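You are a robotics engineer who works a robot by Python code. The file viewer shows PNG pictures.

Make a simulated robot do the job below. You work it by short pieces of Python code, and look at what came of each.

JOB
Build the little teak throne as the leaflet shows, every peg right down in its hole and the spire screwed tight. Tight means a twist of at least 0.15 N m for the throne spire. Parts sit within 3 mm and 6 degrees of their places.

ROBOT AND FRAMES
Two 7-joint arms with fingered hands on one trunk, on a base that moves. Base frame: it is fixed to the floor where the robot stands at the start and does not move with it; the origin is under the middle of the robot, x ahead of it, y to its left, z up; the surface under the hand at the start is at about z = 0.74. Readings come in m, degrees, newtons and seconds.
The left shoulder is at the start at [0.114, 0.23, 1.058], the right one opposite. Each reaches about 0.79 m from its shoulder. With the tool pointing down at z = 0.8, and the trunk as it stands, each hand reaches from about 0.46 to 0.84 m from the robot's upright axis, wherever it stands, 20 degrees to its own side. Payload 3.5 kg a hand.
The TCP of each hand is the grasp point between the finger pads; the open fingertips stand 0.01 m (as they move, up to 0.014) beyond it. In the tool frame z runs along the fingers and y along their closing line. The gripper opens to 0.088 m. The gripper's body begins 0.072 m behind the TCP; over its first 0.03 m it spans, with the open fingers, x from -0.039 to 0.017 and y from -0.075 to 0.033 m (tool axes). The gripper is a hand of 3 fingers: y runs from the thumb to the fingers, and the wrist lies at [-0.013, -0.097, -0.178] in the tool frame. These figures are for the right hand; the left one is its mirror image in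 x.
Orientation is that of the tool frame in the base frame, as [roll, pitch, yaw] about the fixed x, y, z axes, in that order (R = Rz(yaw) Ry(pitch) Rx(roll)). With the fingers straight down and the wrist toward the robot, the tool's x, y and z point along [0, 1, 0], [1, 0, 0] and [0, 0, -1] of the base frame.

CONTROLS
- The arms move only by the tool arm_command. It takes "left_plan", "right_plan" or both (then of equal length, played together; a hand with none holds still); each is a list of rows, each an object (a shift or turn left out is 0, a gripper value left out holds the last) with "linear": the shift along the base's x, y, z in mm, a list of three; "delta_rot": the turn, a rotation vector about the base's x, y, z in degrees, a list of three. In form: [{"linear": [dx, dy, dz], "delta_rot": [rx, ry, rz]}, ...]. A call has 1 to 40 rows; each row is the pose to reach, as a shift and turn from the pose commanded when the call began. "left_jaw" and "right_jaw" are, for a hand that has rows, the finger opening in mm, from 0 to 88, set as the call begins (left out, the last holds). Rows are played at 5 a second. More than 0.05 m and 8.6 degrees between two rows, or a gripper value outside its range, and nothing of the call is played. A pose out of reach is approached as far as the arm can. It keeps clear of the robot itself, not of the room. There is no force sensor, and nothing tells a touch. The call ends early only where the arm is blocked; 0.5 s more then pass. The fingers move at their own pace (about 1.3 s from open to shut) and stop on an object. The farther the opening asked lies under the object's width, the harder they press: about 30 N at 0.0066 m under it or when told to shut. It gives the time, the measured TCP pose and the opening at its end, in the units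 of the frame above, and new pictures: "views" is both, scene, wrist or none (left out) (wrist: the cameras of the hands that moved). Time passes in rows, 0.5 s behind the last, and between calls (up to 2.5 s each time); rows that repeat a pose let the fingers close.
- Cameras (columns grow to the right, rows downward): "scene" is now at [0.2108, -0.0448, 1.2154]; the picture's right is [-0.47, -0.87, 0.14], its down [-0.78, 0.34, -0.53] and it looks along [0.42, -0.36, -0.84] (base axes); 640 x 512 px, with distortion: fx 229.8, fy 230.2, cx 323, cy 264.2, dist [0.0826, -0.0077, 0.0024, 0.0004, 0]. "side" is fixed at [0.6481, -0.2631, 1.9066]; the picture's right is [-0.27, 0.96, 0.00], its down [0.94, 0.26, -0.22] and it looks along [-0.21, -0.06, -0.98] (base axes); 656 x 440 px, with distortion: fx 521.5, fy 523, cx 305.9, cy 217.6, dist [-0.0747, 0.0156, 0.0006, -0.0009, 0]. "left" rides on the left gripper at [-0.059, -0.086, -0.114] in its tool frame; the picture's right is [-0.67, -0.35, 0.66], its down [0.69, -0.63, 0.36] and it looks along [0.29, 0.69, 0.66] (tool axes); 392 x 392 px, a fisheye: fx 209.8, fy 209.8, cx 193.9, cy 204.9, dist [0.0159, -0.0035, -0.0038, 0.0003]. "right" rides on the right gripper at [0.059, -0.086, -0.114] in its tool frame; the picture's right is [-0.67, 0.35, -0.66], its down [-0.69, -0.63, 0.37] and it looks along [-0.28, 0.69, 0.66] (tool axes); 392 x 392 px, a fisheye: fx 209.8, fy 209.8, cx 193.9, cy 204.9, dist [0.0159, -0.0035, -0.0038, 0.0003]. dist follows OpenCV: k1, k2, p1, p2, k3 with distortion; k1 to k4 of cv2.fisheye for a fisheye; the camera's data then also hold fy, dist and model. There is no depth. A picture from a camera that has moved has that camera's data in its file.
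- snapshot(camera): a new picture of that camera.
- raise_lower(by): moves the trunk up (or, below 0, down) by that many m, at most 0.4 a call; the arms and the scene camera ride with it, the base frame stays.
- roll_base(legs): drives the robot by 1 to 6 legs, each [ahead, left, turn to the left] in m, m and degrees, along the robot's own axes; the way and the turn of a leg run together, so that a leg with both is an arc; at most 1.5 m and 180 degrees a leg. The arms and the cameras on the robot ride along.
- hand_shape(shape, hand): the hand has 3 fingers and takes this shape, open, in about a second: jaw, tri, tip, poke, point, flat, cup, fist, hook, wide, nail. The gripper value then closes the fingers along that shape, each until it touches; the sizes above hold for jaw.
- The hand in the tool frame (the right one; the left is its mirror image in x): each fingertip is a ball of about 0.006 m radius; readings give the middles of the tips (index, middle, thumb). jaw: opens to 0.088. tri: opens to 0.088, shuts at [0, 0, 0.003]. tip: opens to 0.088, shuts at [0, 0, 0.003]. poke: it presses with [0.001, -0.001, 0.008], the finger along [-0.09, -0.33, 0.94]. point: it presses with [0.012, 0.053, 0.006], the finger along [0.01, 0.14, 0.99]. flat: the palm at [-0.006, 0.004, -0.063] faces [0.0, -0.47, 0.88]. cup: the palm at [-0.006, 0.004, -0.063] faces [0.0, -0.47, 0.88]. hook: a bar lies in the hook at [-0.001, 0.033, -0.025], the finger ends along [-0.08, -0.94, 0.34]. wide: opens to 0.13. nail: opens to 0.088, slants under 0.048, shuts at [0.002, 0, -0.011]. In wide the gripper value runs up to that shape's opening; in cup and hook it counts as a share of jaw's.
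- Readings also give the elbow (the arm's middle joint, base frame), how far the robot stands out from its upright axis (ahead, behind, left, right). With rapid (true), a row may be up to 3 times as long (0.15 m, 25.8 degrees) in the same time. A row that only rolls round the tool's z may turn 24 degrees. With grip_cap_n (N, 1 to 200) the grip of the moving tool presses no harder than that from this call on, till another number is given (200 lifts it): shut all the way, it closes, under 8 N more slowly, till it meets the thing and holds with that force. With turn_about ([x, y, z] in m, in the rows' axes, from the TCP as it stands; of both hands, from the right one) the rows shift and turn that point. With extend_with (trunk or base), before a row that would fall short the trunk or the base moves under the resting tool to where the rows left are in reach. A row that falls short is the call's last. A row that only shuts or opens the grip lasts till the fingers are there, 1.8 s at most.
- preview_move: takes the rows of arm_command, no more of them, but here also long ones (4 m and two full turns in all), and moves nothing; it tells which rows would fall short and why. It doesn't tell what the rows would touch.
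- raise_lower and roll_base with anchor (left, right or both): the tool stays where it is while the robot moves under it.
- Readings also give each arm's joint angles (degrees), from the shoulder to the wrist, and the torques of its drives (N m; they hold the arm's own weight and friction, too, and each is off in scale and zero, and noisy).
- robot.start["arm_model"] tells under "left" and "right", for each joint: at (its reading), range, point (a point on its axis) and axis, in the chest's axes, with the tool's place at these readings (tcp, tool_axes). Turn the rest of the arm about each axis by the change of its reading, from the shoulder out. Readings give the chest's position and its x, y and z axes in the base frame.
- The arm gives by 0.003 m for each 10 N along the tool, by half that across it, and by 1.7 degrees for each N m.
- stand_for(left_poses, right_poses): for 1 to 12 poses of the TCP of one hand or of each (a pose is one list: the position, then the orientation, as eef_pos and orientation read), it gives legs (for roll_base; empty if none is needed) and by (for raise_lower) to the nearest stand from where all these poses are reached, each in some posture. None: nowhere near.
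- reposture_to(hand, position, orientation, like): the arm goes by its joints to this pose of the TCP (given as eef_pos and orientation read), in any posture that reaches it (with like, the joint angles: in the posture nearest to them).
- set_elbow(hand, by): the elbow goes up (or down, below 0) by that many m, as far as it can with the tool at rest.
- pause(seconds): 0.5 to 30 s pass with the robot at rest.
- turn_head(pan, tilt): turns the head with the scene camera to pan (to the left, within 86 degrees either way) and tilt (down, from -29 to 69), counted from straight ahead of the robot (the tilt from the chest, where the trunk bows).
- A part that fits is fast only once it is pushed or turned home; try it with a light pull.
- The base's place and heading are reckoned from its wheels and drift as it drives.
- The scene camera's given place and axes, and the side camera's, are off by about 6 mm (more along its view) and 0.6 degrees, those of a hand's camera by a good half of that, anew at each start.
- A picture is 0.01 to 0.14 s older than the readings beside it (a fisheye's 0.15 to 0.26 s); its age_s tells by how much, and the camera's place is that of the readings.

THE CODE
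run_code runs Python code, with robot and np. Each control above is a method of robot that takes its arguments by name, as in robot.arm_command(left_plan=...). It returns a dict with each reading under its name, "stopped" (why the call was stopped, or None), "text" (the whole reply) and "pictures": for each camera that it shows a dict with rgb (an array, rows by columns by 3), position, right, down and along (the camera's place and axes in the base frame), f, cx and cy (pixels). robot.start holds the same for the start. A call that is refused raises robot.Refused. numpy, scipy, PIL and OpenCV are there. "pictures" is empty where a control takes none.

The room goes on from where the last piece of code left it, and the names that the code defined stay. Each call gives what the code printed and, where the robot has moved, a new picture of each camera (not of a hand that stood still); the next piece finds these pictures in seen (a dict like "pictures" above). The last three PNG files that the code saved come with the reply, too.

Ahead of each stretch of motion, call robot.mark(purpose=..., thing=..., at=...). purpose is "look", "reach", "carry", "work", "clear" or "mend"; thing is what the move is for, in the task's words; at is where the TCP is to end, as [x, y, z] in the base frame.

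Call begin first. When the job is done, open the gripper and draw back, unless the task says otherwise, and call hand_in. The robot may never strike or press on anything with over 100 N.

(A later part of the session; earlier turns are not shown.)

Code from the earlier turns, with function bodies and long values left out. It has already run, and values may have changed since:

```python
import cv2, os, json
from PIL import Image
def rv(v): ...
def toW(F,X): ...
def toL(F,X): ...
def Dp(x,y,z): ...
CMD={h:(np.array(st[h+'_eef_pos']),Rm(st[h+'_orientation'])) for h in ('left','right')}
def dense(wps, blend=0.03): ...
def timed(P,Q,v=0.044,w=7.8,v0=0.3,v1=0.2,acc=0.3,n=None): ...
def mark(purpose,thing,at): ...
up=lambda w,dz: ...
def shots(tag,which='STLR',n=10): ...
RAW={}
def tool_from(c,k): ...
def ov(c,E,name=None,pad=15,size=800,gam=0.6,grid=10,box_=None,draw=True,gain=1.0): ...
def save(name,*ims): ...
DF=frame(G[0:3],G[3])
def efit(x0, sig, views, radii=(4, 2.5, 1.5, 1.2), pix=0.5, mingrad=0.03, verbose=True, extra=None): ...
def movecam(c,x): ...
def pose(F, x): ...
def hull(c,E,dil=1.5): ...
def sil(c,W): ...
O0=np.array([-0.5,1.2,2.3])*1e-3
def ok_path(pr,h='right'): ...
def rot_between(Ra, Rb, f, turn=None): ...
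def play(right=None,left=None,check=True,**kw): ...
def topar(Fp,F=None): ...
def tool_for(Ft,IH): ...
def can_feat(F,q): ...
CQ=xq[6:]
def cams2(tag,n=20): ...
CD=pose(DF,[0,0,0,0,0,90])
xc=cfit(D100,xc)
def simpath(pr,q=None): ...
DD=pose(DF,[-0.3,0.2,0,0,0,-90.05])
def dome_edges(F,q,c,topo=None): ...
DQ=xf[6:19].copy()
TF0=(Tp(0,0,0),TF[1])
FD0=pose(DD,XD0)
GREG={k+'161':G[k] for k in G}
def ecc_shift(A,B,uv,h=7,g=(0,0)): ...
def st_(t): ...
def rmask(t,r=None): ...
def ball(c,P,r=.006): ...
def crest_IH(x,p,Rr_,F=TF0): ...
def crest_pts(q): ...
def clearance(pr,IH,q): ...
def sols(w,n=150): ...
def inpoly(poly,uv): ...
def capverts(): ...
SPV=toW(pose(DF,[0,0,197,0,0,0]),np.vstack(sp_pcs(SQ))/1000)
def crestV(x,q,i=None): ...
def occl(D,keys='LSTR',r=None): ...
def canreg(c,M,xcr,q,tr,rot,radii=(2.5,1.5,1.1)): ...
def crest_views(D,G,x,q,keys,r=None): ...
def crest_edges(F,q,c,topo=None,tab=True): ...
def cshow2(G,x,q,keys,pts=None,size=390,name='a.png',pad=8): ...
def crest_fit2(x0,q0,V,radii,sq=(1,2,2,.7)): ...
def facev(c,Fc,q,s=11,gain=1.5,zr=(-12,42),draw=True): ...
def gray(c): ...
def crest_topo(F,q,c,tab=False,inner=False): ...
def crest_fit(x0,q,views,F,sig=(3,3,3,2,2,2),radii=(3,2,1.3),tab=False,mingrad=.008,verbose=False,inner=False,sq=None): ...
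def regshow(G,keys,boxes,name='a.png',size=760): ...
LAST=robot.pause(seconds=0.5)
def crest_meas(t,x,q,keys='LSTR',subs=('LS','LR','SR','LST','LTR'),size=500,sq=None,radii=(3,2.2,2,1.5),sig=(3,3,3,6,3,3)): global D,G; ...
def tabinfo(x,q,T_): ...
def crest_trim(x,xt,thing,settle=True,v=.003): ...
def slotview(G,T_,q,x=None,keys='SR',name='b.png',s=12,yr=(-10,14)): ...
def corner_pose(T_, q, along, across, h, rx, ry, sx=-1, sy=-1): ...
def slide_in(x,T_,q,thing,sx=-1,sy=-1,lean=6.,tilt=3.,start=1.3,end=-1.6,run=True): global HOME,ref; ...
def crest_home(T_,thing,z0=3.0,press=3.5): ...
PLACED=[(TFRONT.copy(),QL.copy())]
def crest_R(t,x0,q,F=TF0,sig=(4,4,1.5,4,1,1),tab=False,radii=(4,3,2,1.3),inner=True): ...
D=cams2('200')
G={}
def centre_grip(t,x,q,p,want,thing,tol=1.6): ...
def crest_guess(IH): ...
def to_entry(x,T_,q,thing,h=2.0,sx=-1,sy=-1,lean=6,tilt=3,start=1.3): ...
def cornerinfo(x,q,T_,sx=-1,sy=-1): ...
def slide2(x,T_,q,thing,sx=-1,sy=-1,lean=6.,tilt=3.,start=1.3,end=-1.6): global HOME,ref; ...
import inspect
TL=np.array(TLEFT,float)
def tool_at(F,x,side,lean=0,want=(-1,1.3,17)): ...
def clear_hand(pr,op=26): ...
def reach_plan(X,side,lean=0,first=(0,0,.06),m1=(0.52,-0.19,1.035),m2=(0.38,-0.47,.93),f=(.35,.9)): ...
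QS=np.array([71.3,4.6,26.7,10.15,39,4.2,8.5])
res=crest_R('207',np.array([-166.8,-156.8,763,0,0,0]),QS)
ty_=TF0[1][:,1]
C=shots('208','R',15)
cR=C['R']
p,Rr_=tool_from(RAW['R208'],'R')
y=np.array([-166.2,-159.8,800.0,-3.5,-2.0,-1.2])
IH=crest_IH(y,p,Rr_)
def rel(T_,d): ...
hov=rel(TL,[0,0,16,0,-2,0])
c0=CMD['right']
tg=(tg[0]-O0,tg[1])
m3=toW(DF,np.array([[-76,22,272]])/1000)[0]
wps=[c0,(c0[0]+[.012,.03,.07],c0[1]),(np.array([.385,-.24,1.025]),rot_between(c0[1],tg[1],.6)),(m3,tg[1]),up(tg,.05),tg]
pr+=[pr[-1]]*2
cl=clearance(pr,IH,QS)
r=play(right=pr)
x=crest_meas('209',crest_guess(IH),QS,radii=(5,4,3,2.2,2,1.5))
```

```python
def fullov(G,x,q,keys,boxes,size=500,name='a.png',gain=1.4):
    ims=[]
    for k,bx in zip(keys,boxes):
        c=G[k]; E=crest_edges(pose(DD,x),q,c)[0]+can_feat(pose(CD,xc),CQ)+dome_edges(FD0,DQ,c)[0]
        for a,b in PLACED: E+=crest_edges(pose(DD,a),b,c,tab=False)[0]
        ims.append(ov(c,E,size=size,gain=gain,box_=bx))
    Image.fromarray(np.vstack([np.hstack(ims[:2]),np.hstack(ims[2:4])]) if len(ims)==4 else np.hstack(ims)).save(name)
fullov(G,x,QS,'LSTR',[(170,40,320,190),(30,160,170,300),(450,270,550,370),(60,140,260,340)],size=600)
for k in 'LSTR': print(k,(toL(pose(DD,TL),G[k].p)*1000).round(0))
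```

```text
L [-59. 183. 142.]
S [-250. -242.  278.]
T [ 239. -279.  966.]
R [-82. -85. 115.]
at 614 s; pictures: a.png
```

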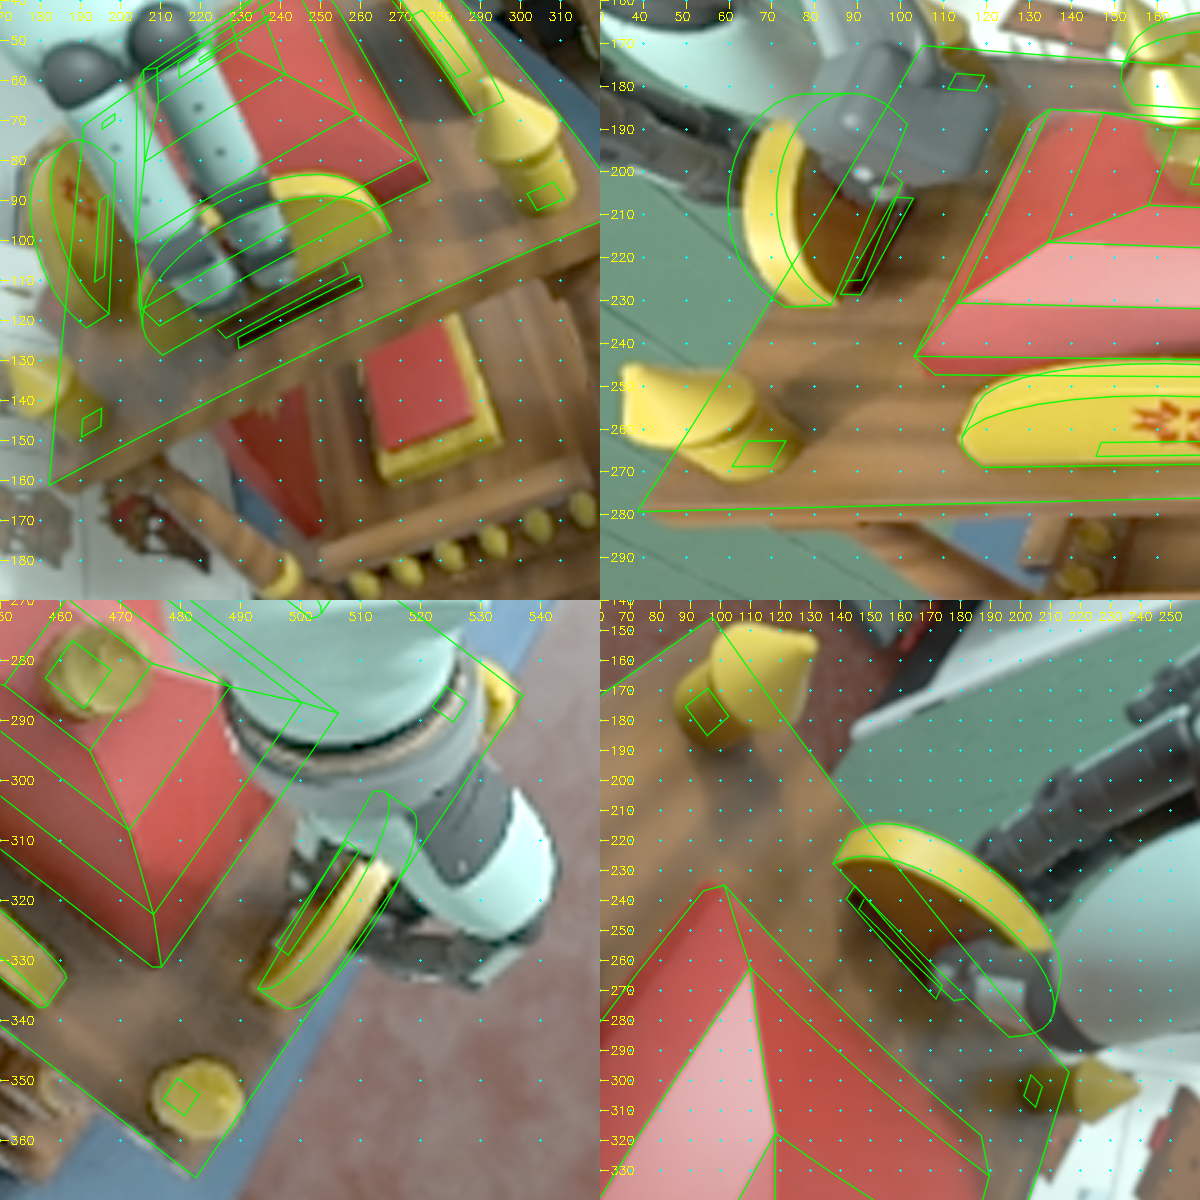

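```python
c=G['S']
tips=[Dp(a,b,196.5) for a in (-75,75) for b in (-105,105)]; print([c.proj(t_)[0].round(1) for t_ in tips])
E=[ball(c,t_,.0008) if 'r' in inspect.signature(ball).parameters else ball(c,t_) for t_ in tips]
im1=ov(c,can_feat(pose(CD,xc),CQ)+E+crest_edges(pose(DD,x),QS,c)[0],size=900,gain=1.2,box_=(25,180,135,290))
Image.fromarray(im1).save('a.png')
print(c.proj(toW(pose(DD,x),np.array([[0,5,26.7],[0,6,26.7],[0,5,27.7],[1,5,26.7]])/1000)))
```

```text
[array([258. , 247.2]), array([ 36.3, 245.9]), array([262.2, 169.2]), array([ 97.1, 155.2])]
[[ 63.267  192.6246]
 [ 62.1679 192.6427]
 [ 62.4357 191.9495]
 [ 63.5903 192.005 ]]
at 614 s; pictures: a.png
```

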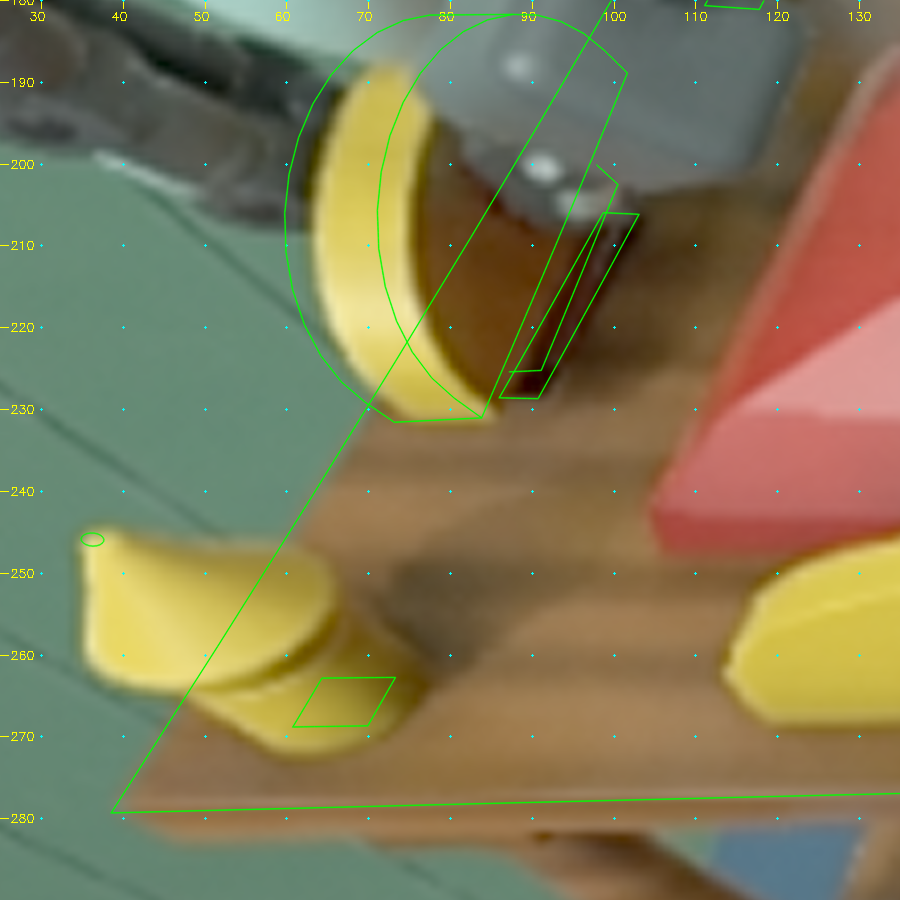

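```python
x9=x.copy()
x=crest_meas('210',x9,QS,radii=(5,4,3,2.2,2,1.5)); tabinfo(x,QS,TL)
for k,uv,h in (('S',(70,212),14),('R',(160,225),16),('L',(250,95),12),('T',(503,328),8)):
    print(k,ecc_shift(RAW[k+'209'].img,RAW[k+'210'].img,np.array(uv,float),h,np.zeros(2)))
print(RAW['R209'].p,RAW['R210'].p)
```

```text
L 14 [ 0.22  0.72 -0.27 -0.1  -0.2  -0.08] 0.05
S 9 [-0.21  0.38  0.15 -0.   -0.01  0.03] 0.13
 reg L [ 0.21  0.43  0.19 -0.08  0.01  0.07]
 reg S [ 0.34 -0.97 -0.65  0.08  0.02  0.11]
 reg T [ 0.33 -0.28  0.7   0.01 -0.01  0.01]
 reg R [-1.35  0.48 -0.97 -0.01 -0.79 -0.04]
fit [-104.42    1.48  172.01   -1.34   -4.82   93.45] 
 sd [0.18 0.12 0.14 0.69 0.51 0.33] [(40, 0.3), (10, 0.17), (16, 0.37), (58, 0.14)]
  LS [-105.86    1.57  172.96    0.94   -6.8    97.52]
  LR [-104.41    1.45  172.02   -1.36   -4.93   93.51]
  SR [-103.72    1.23  172.71   -0.75   -4.95   92.78]
  LST [-104.91    1.69  172.15    1.35   -2.53   94.06]
  LTR [-104.4     1.48  172.02   -1.3    -4.82   93.42]
tab corners rel. slot ends (along, across, height): -x [ 1.87 -2.66  3.98]  +x [ 1.77 -0.23  5.39] tilt [-3.89 -2.2   3.5 ]
S (array([-0.0076,  0.006 ]), 0.9999683885179885)
R (array([-0.006 , -0.0009]), 0.9999950336106207)
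L (array([ 0.0069, -0.    ]), 0.9999877922354269)
T (array([0.0146, 0.0021]), 0.9998875634849749)
[0.429  0.0307 1.0592] [0.429  0.0307 1.0592]
at 614 s; pictures: a.png
```

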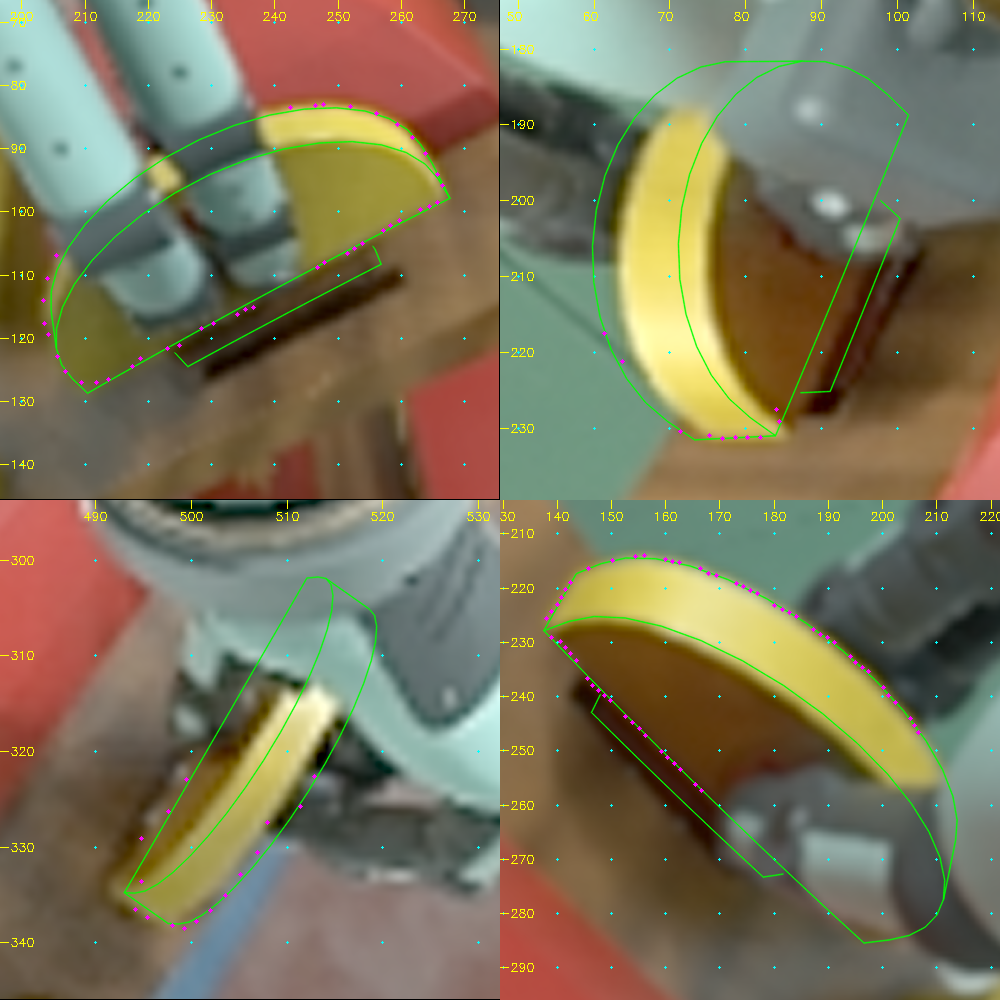

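```python
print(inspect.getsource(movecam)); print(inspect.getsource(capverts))
ims=[]
for c in (D['R'],G['R']):
    E=can_feat(pose(CD,xc),CQ)+dome_edges(FD0,DQ,c)[0]+[ball(c,t_,.0008) for t_ in tips]+[np.vstack([h_,h_[:1]]) for h_ in []]
    for a,b in PLACED: E+=crest_edges(pose(DD,a),b,c,tab=False)[0]
    im=ov(c,E,size=900,gain=1.5,box_=(0,130,260,390)).copy()
    for v in capverts()+[SPV]:
        h_=hull(c,sil(c,[v]),0); h_=np.array(h_); s=900/260
        cv2.polylines(im,[(((h_-[0,130])*s)*16).round().astype(np.int32)],True,(255,0,255),1,cv2.LINE_AA,4)
    ims.append(im)
Image.fromarray(ims[0]).save('a.png'); Image.fromarray(ims[1]).save('b.png')
```

```text
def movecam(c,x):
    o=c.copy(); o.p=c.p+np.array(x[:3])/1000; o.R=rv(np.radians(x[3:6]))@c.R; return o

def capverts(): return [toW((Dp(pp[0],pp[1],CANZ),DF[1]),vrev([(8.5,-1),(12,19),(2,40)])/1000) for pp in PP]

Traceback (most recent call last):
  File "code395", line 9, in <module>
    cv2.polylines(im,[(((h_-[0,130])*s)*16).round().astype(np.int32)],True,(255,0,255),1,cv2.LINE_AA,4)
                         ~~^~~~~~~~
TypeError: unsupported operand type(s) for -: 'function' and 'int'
at 614 s; pictures: none, as the robot has not moved
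```

```python
ims=[]
for c in (D['R'],G['R']):
    E=can_feat(pose(CD,xc),CQ)+dome_edges(FD0,DQ,c)[0]+[ball(c,t_,.0008) for t_ in tips]
    for a,b in PLACED: E+=crest_edges(pose(DD,a),b,c,tab=False)[0]
    ims.append(ov(c,E,size=900,gain=1.5,box_=(0,130,260,390)).copy())
Image.fromarray(ims[0]).save('a.png'); Image.fromarray(ims[1]).save('b.png')
```

```text
at 614 s; pictures: a.png, b.png
```

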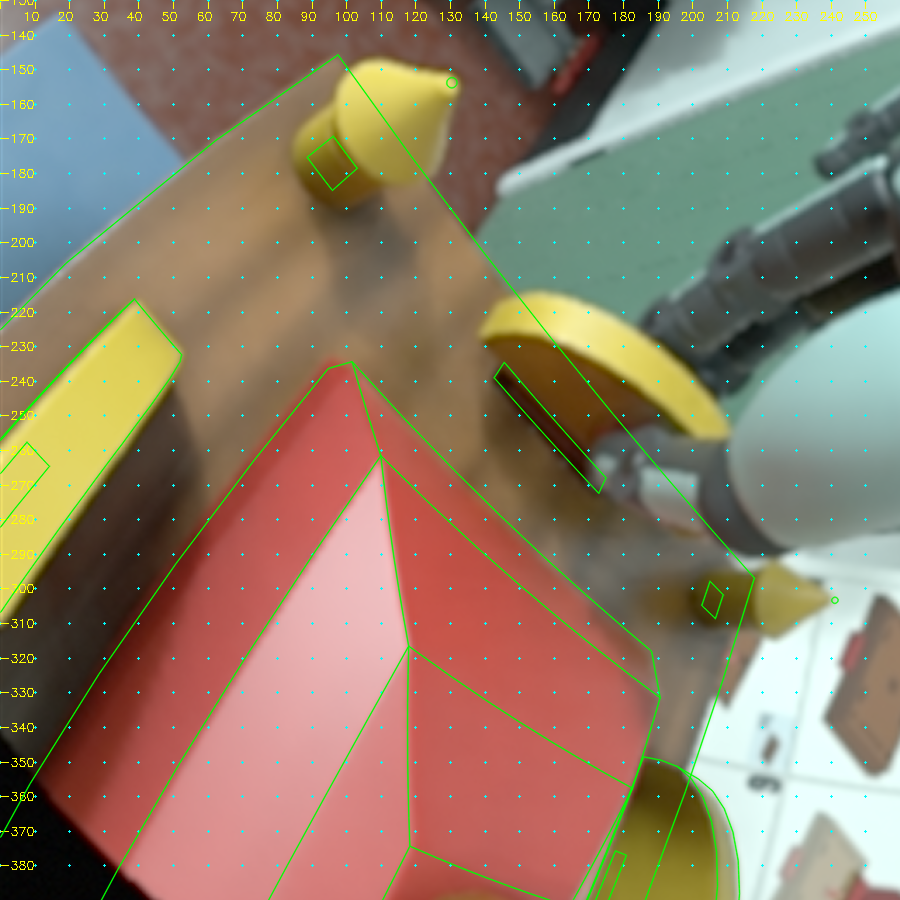

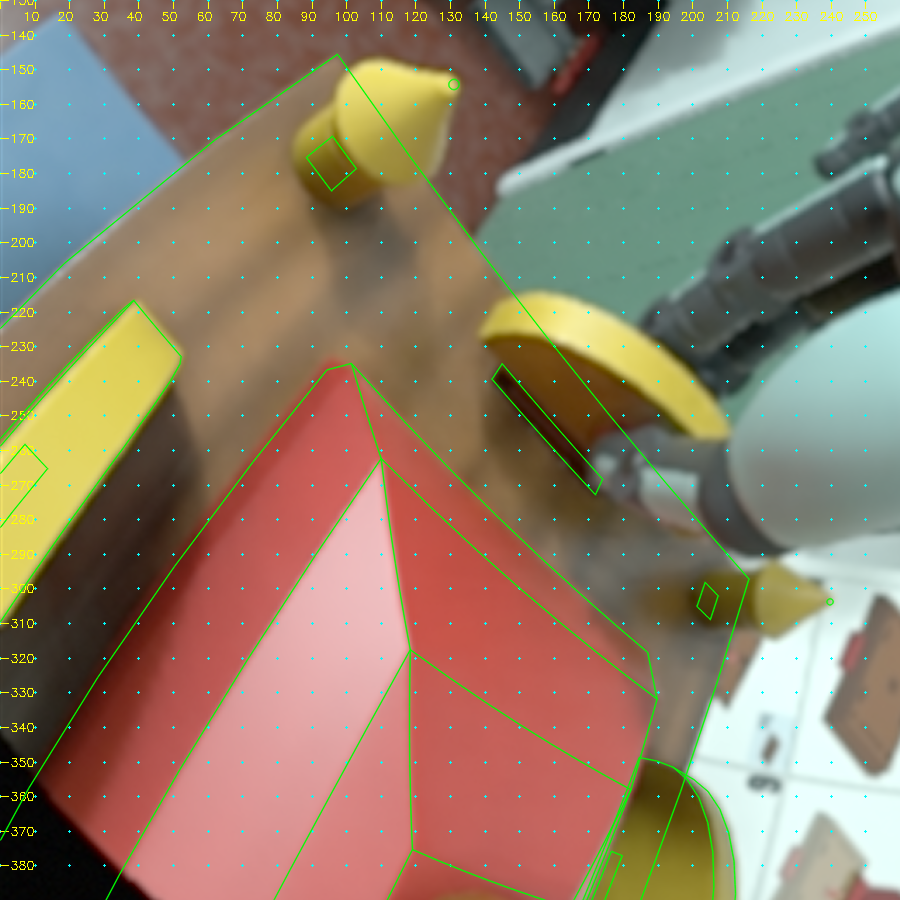

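```python
Fc=pose(DD,x)
ims=[facev(G[k],Fc,QS,s=10,gain=1.5,zr=(-14,36)) for k in 'RSL']
Image.fromarray(np.vstack(ims)).save('a.png')
for k in 'RSLT': print(k,(toL(Fc,G[k].p)*1000).round(0))
```

```text
R [-85. -86. 100.]
S [-256. -244.  258.]
L [-44. 178. 143.]
T [ 254. -356.  922.]
at 614 s; pictures: a.png
```

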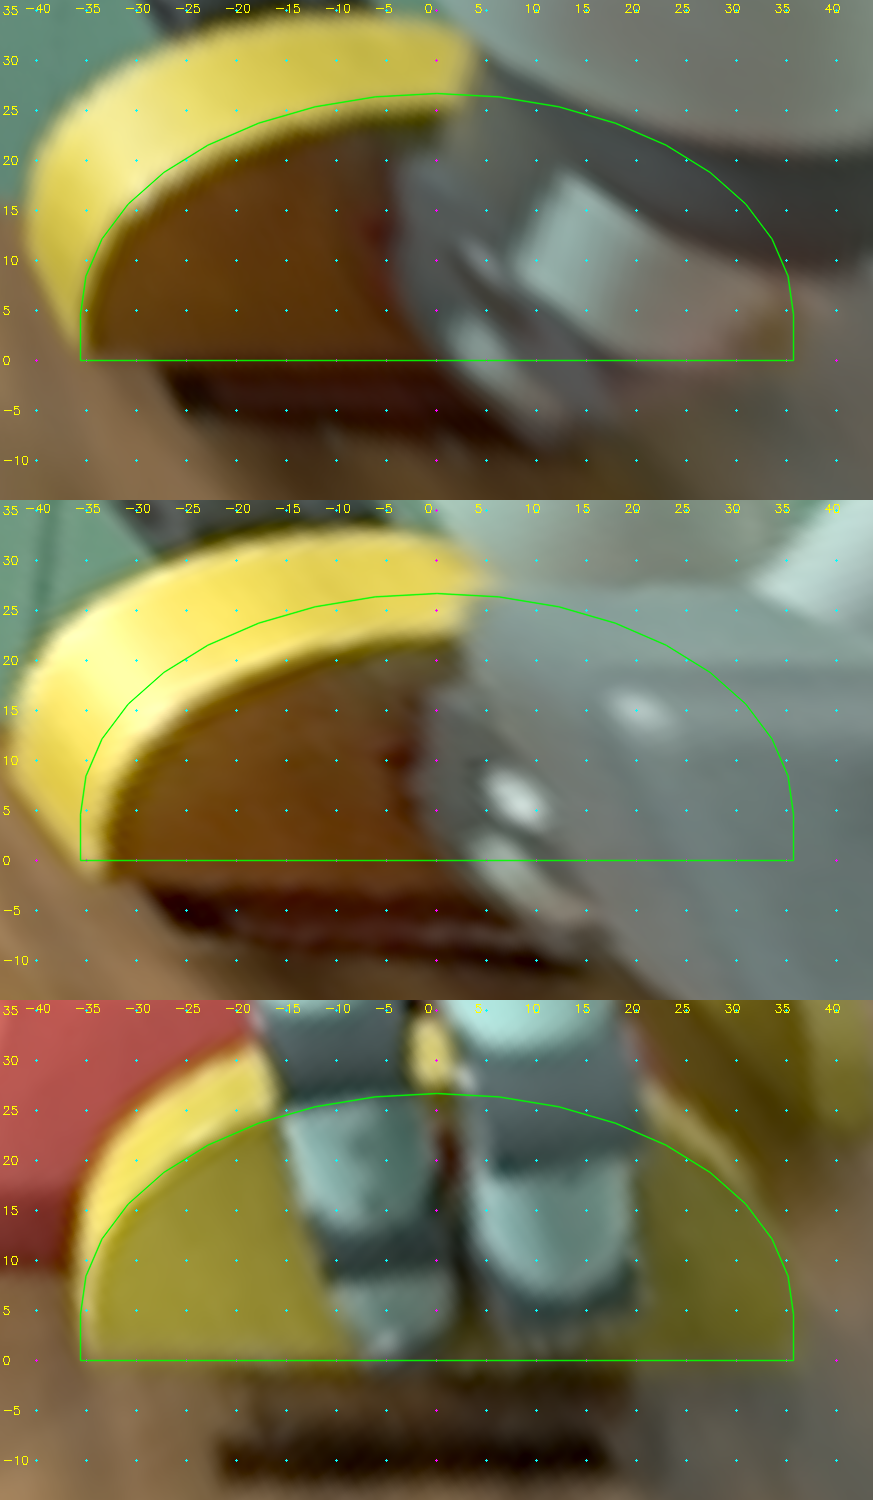

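```python
def shiftcam(c,P,d):
    # turn the camera so that the picture near P shifts by d (mm at P, along the two axes across the sight line)
    v=P-c.p; L_=np.linalg.norm(v); v/=L_; a=np.cross(v,[0,0,1.]); a/=np.linalg.norm(a); b=np.cross(a,v)
    o=c.copy(); o.R=rv((a*d[1]-b*d[0])/1000/L_)@c.R; return o
def slot_fit(x0,q,T_,keys='LSTR',sq=(1,1,1,.5,.01,.01,.01),radii=(3.5,2.5,2,1.5),sig=(3,3,3,6,3,3),sc=dict(L=.7,S=1.,T=1.,R=.7),tab='LRS',show=True,size=500,inner='LRS'):
    Ft=pose(DD,T_); P=Ft[0]; V=crest_views(D,G,x0,q,keys); M,(p,Rr,g)=occl(D,keys); views=[]; nk=len(keys); idx=[]
    SL=[toW(Ft,np.array([[-1,-1,0],[1,-1,0],[1,1,0],[-1,1,0],[-1,-1,0]])*[q[4]/2+.4,2.4,0]/1000)]
    def mk(i,c,k):
        topo=crest_topo(pose(DD,x0),q,c,k in tab,k in inner)
        return (lambda x:(shiftcam(c,P,x[13+2*i:15+2*i]),crest_edges(pose(DD,x[:6]),x[6:13],c,topo)[0])),(lambda x:(shiftcam(c,P,x[13+2*i:15+2*i]),SL))
    for i,(k,(c,m)) in enumerate(zip(keys,V)):
        f1,f2=mk(i,c,k); idx.append(len(views)); views.append((f1,m))
        hl=lambda V_,d:hull(c,sil(c,[V_]),d)
        if k!='T': views.append((f2,m+[hl(crestV(x0,q,0),1.5),hl(crestV(x0,q,1),1.0)]))
    y=efit(np.r_[x0,q,np.zeros(2*nk)],list(sig)+list(sq)+[sc[k] for k in keys for _ in (0,1)],views,radii=radii,mingrad=.008,verbose=True)
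    G2={k:shiftcam(G[k],P,y[13+2*i:15+2*i]) for i,k in enumerate(keys)}
    if show:
        pts=[np.vstack(efit.pts[j:(idx[i+1] if i+1<nk else None)]) for i,j in enumerate(idx)]; cshow2(G2,y[:6],y[6:13],keys,pts,size=size)
    return y[:6],y[6:13],G2
x0=rel(TL,[1.5,-1.5,13,0,-2,2.5])
x,q2,G2=slot_fit(x0,QS,TL); tabinfo(x,q2,TL)
```

```text
fit [-105.06    1.88  171.46    0.69   -1.02   93.41   72.52    4.35   27.76   10.78   39.      4.2     8.5     0.4    -0.22   -2.11    1.07    1.44    1.77   -0.27    0.01] 
 sd [0.22 0.28 0.21 0.5  0.44 0.36 0.44 0.47 0.27 0.12 0.01 0.01 0.01 0.28 0.16 0.29 0.3  0.5  0.51 0.26 0.2 ] [(70, 0.28), (44, 0.15), (14, 0.16), (1, 0.07), (16, 0.17), (98, 0.2), (23, 0.29)]
tab corners rel. slot ends (along, across, height): -x [ 2.08 -1.43  3.75]  +x [2.01 0.89 4.48] tilt [-0.21 -1.08  3.42]
at 614 s; pictures: a.png
```

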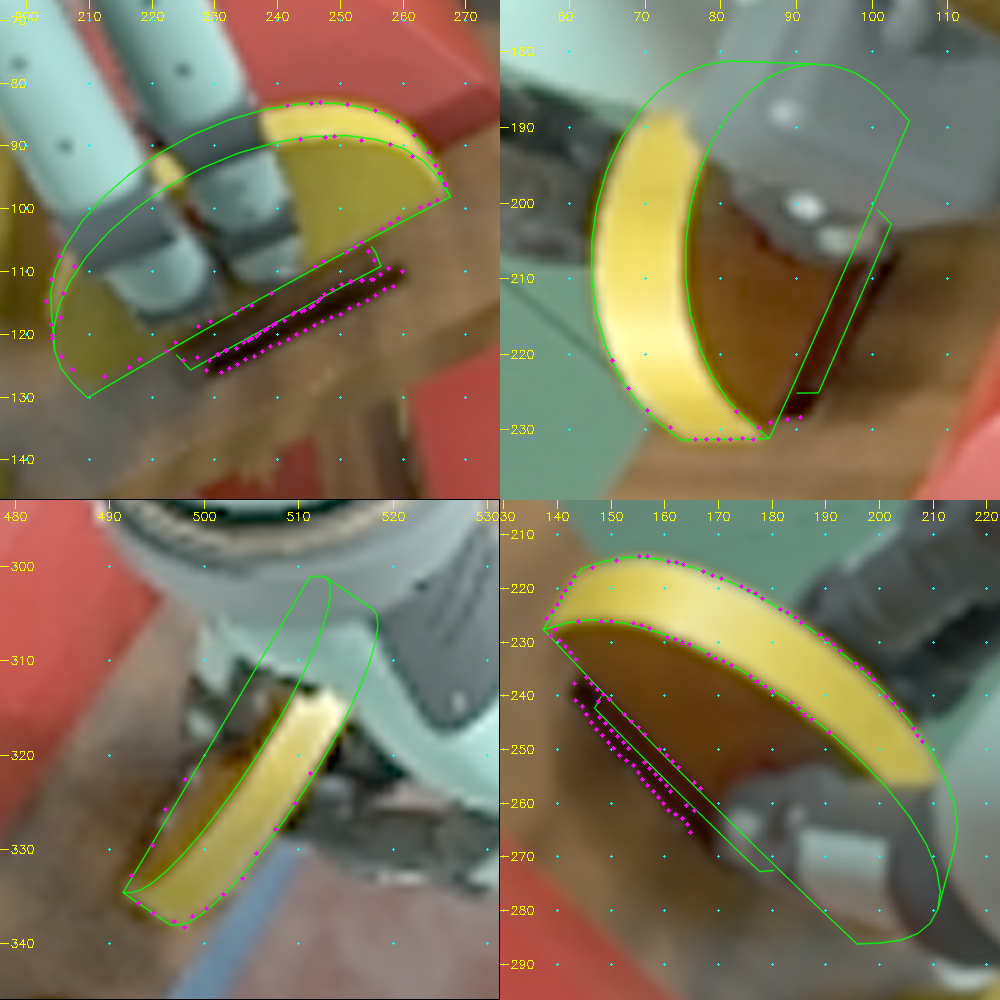

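```python
QS2=np.array([72.,4.5,27.3,10.6,39,4.2,8.5])
slotview(G2,TL,q2,x,keys='LR',s=12,yr=(-16,16),name='a.png')
slotview(G,TL,q2,x,keys='S',s=12,yr=(-16,16),name='b.png')
```

```text
at 614 s; pictures: a.png, b.png
```

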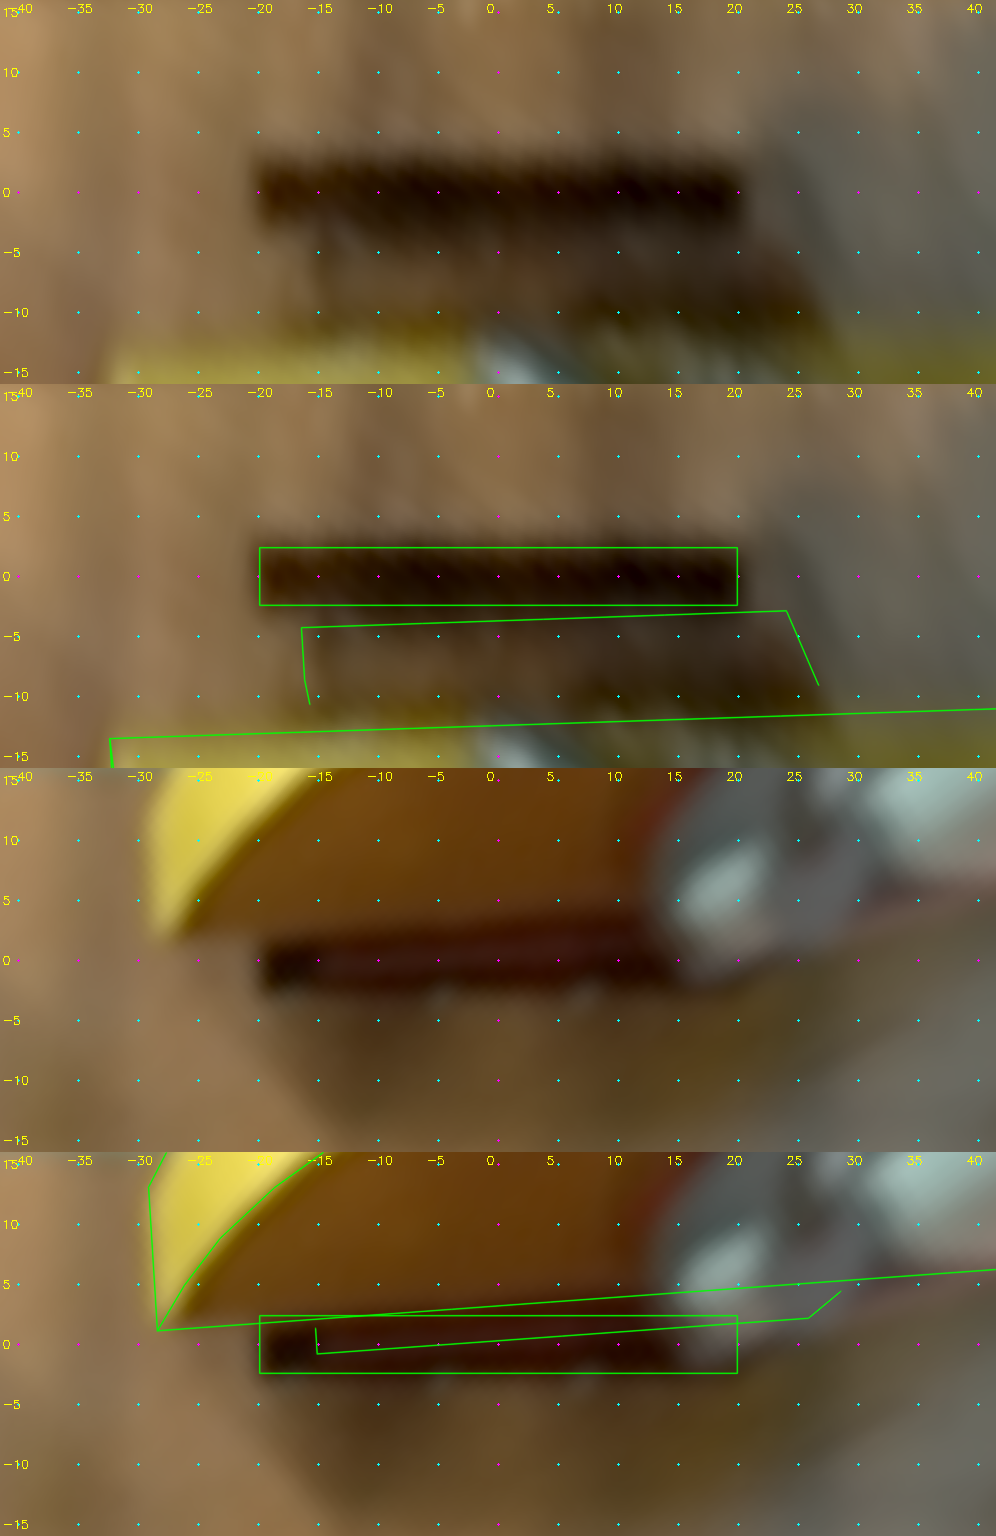

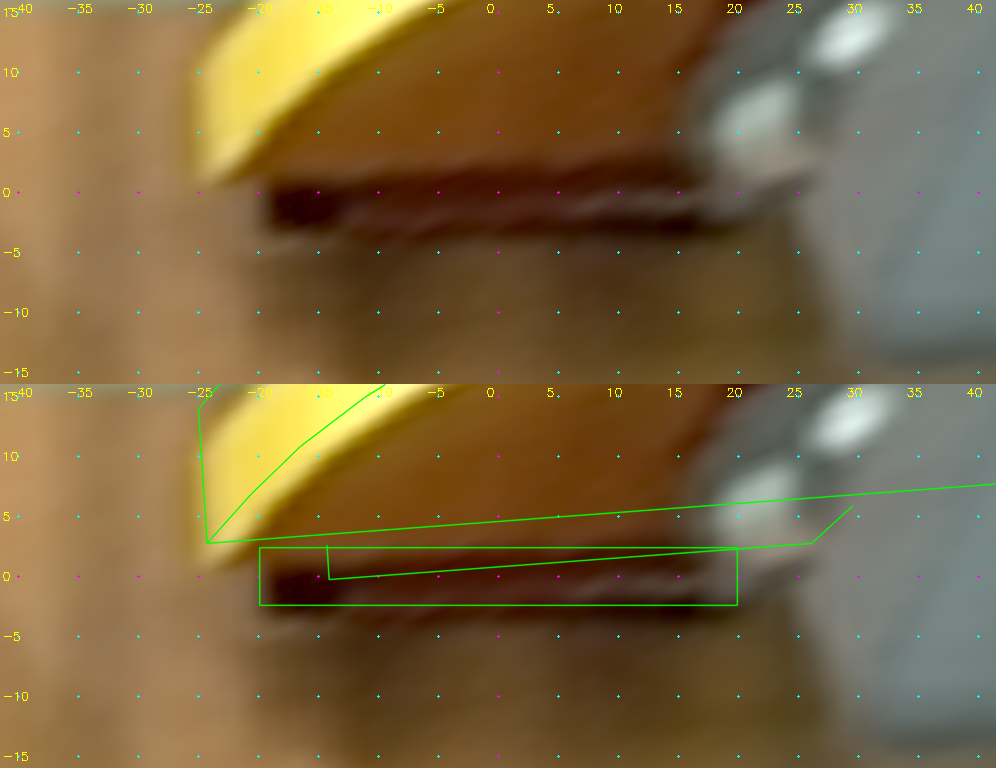

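```python
QS=QS2; x=rel(TL,[1.9,-.6,12.7,0,-1.6,2.9])
xt=to_entry(x,TL,QS,'short crest',sy=1,start=1.5); print('target',xt.round(2)); cornerinfo(xt,QS,TL,sy=1)
def meas2(t,x,q,T_,keys='LSTR',**kw):
    global D,G
    D=cams2(t); M,_=occl(D); G={}
    for k,tr,rot in (('L',1,.15),('S',1,.15),('T',1,.05),('R',2,.4)):
        G[k],e=canreg(D[k],M[k],x,q,tr,rot,radii=(3.5,2.5,1.5,1.1) if k=='R' else (2.5,1.5,1.1)); GREG[k+t]=G[k]
    return slot_fit(x,q,T_,keys,sq=(.3,.3,.3,.1,.01,.01,.01),**kw)
x,q2,G2=meas2('211',xt,QS,TL); cornerinfo(x,q2,TL,sy=1)
slotview(G2,TL,q2,x,keys='LR',s=11,yr=(-14,14),name='b.png')
```

```text
t=615.3 right pos [0.5387 0.0895 0.9643] err [-0.   2.1 -1.5] rot [-0.09 -0.1  -0.03] w 4.4 tq [13.93, 4.45, 5.99, -1.78, -0.3, 0.28, 0.02] stop None
target [-104.7     0.92  170.53   -2.36   -7.06   89.73]
lead corner (along,across,h) [ 1.4 -1.5  2. ] far corner [ 1.35 -1.5   4.04] rot [-6.   -3.   -0.16]
L 14 [ 0.15  0.66 -0.43 -0.11 -0.22 -0.06] 0.06
S 10 [-0.25  0.39  0.29 -0.01  0.    0.03] 0.13
fit [-104.67    0.73  169.55   -1.13   -6.8    90.6    71.94    4.43   27.36   10.67   39.      4.2     8.5     0.07   -0.13   -0.03   -0.45    0.01    0.08    0.32   -0.63] 
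 sd [0.28 0.32 0.27 0.39 0.4  0.27 0.23 0.26 0.2  0.07 0.01 0.01 0.01 0.32 0.21 0.39 0.36 0.47 0.5  0.34 0.32] [(66, 0.28), (23, 0.12), (12, 0.23), (1, 0.24), (17, 0.15), (96, 0.19), (1, 0.22)]
lead corner (along,across,h) [ 1.29 -1.68  0.85] far corner [ 1.21 -1.09  3.28] rot [-5.04 -3.61  0.7 ]
at 615 s; pictures: scene, right, side, a.png, b.png
```

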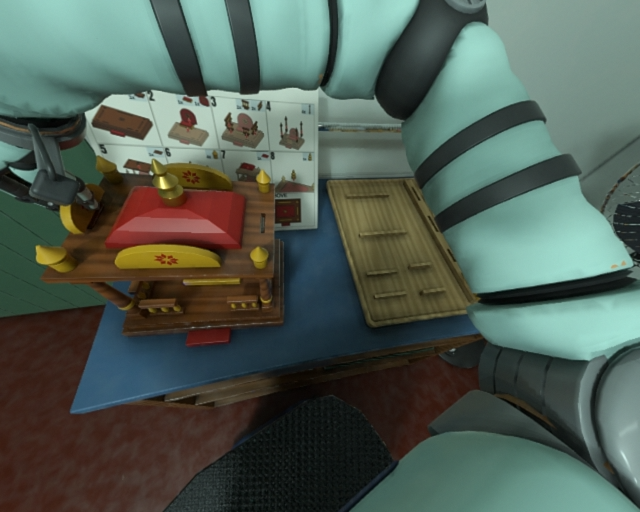

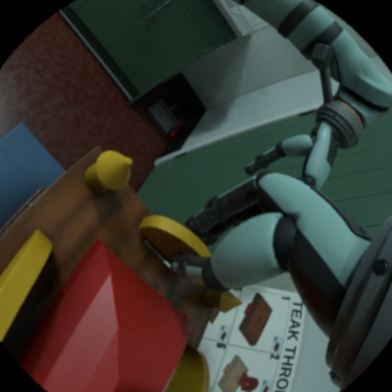

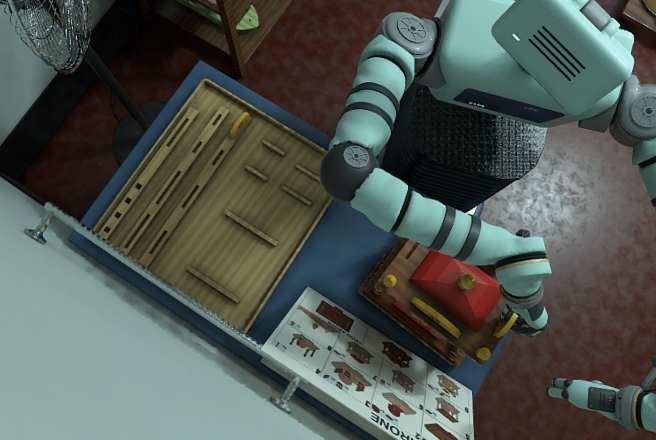

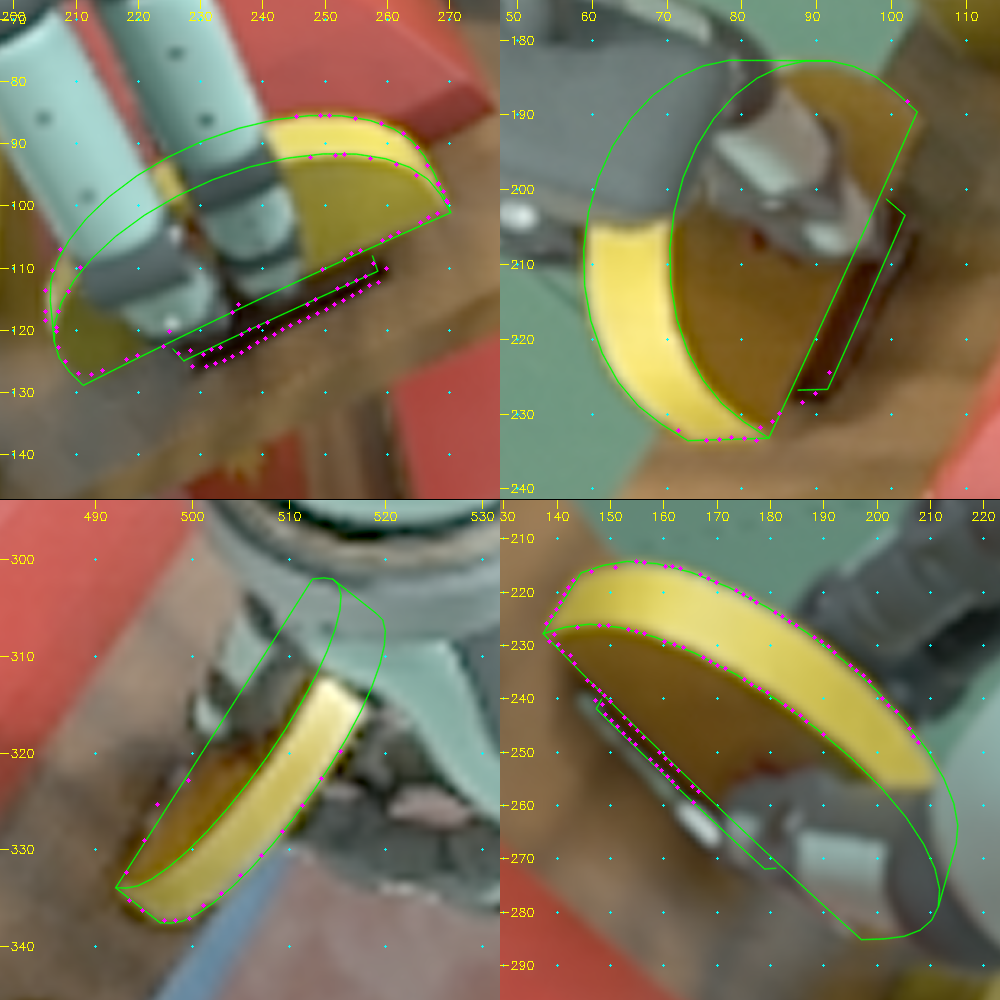

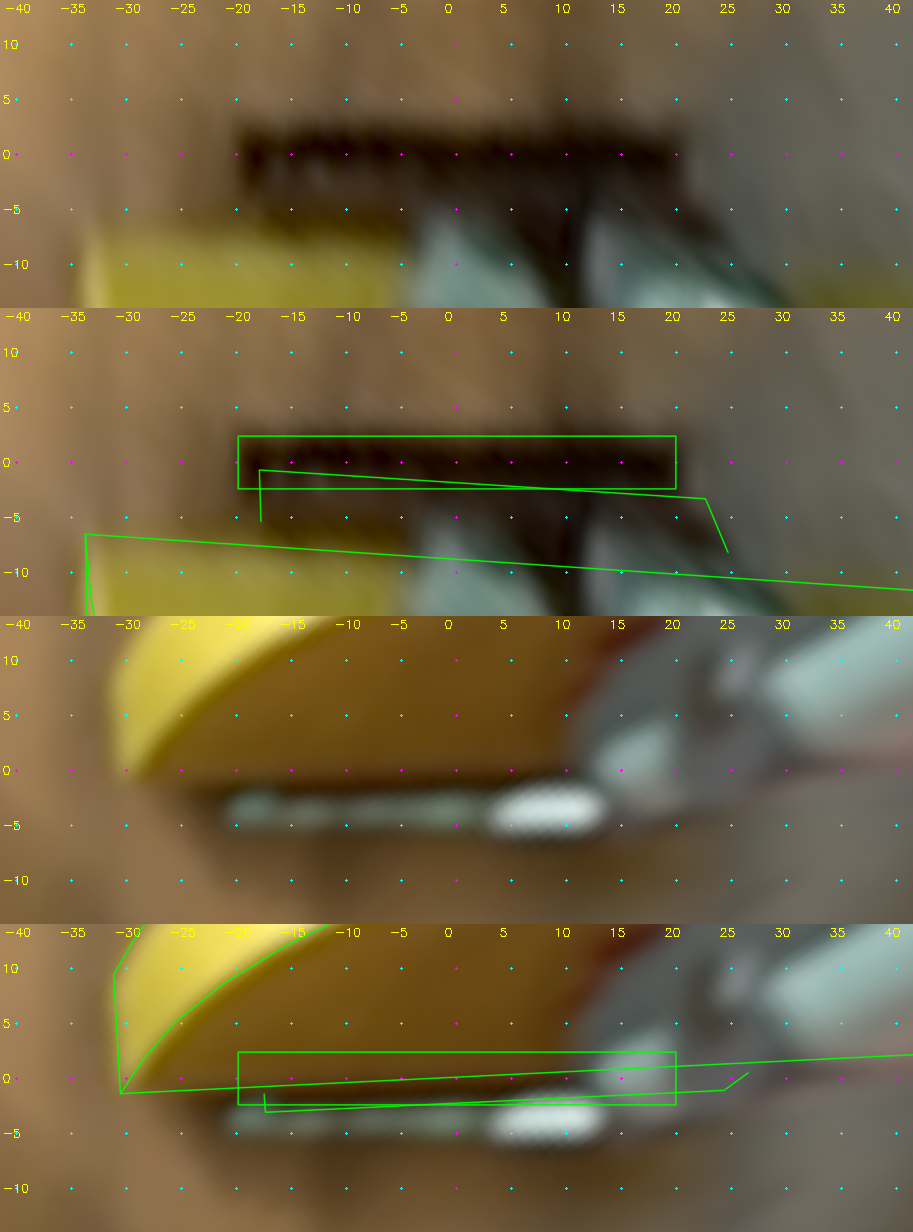

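```python
xe=slide2(x,TL,QS,'short crest',sy=1,start=1.5,end=-1.2)
x,q2,G2=meas2('212',xe,QS,TL); cornerinfo(x,q2,TL,sy=1); print(np.array(LAST['right_fingertips'])*1000)
```

```text
t=617.4 right pos [0.5393 0.0871 0.9599] err [ 1.7 -0.   1.2] rot [-0.25  0.09  0.25] w 4.0 tq [13.1, 3.71, 6.19, -1.57, -0.22, 0.3, -0.01] stop None
wrench [ 0.3   0.96 -1.5   0.02  0.05  0.07] vs hover [-0.09  0.99 -0.64 -0.09  0.03  0.04]
L 14 [ 0.24  0.47 -0.6  -0.07 -0.15 -0.11] 0.06
S 9 [-0.43  0.34  0.22 -0.02 -0.03  0.04] 0.13
fit [-105.48   -0.58  163.6     1.35   -0.88   90.88   71.83    4.33   27.35   10.66   39.      4.2     8.5     0.11   -0.01    0.     -0.      0.63    0.34    0.68   -0.51] 
 sd [0.51 0.44 0.57 0.41 0.44 0.3  0.25 0.27 0.24 0.08 0.01 0.01 0.01 0.47 0.57 1.   1.   0.58 0.6  0.5  0.52] [(59, 0.21), (16, 0.09), (95, 0.16)]
lead corner (along,across,h) [-0.39 -0.08 -4.22] far corner [-0.41  0.53 -3.25] rot [ 0.3  -1.41  0.89]
[[ 8.5  8.4  4.1]
 [-6.9  8.9  2.5]
 [ 0.6 -9.6  3.4]]
at 617 s; pictures: scene, right, side, a.png
```

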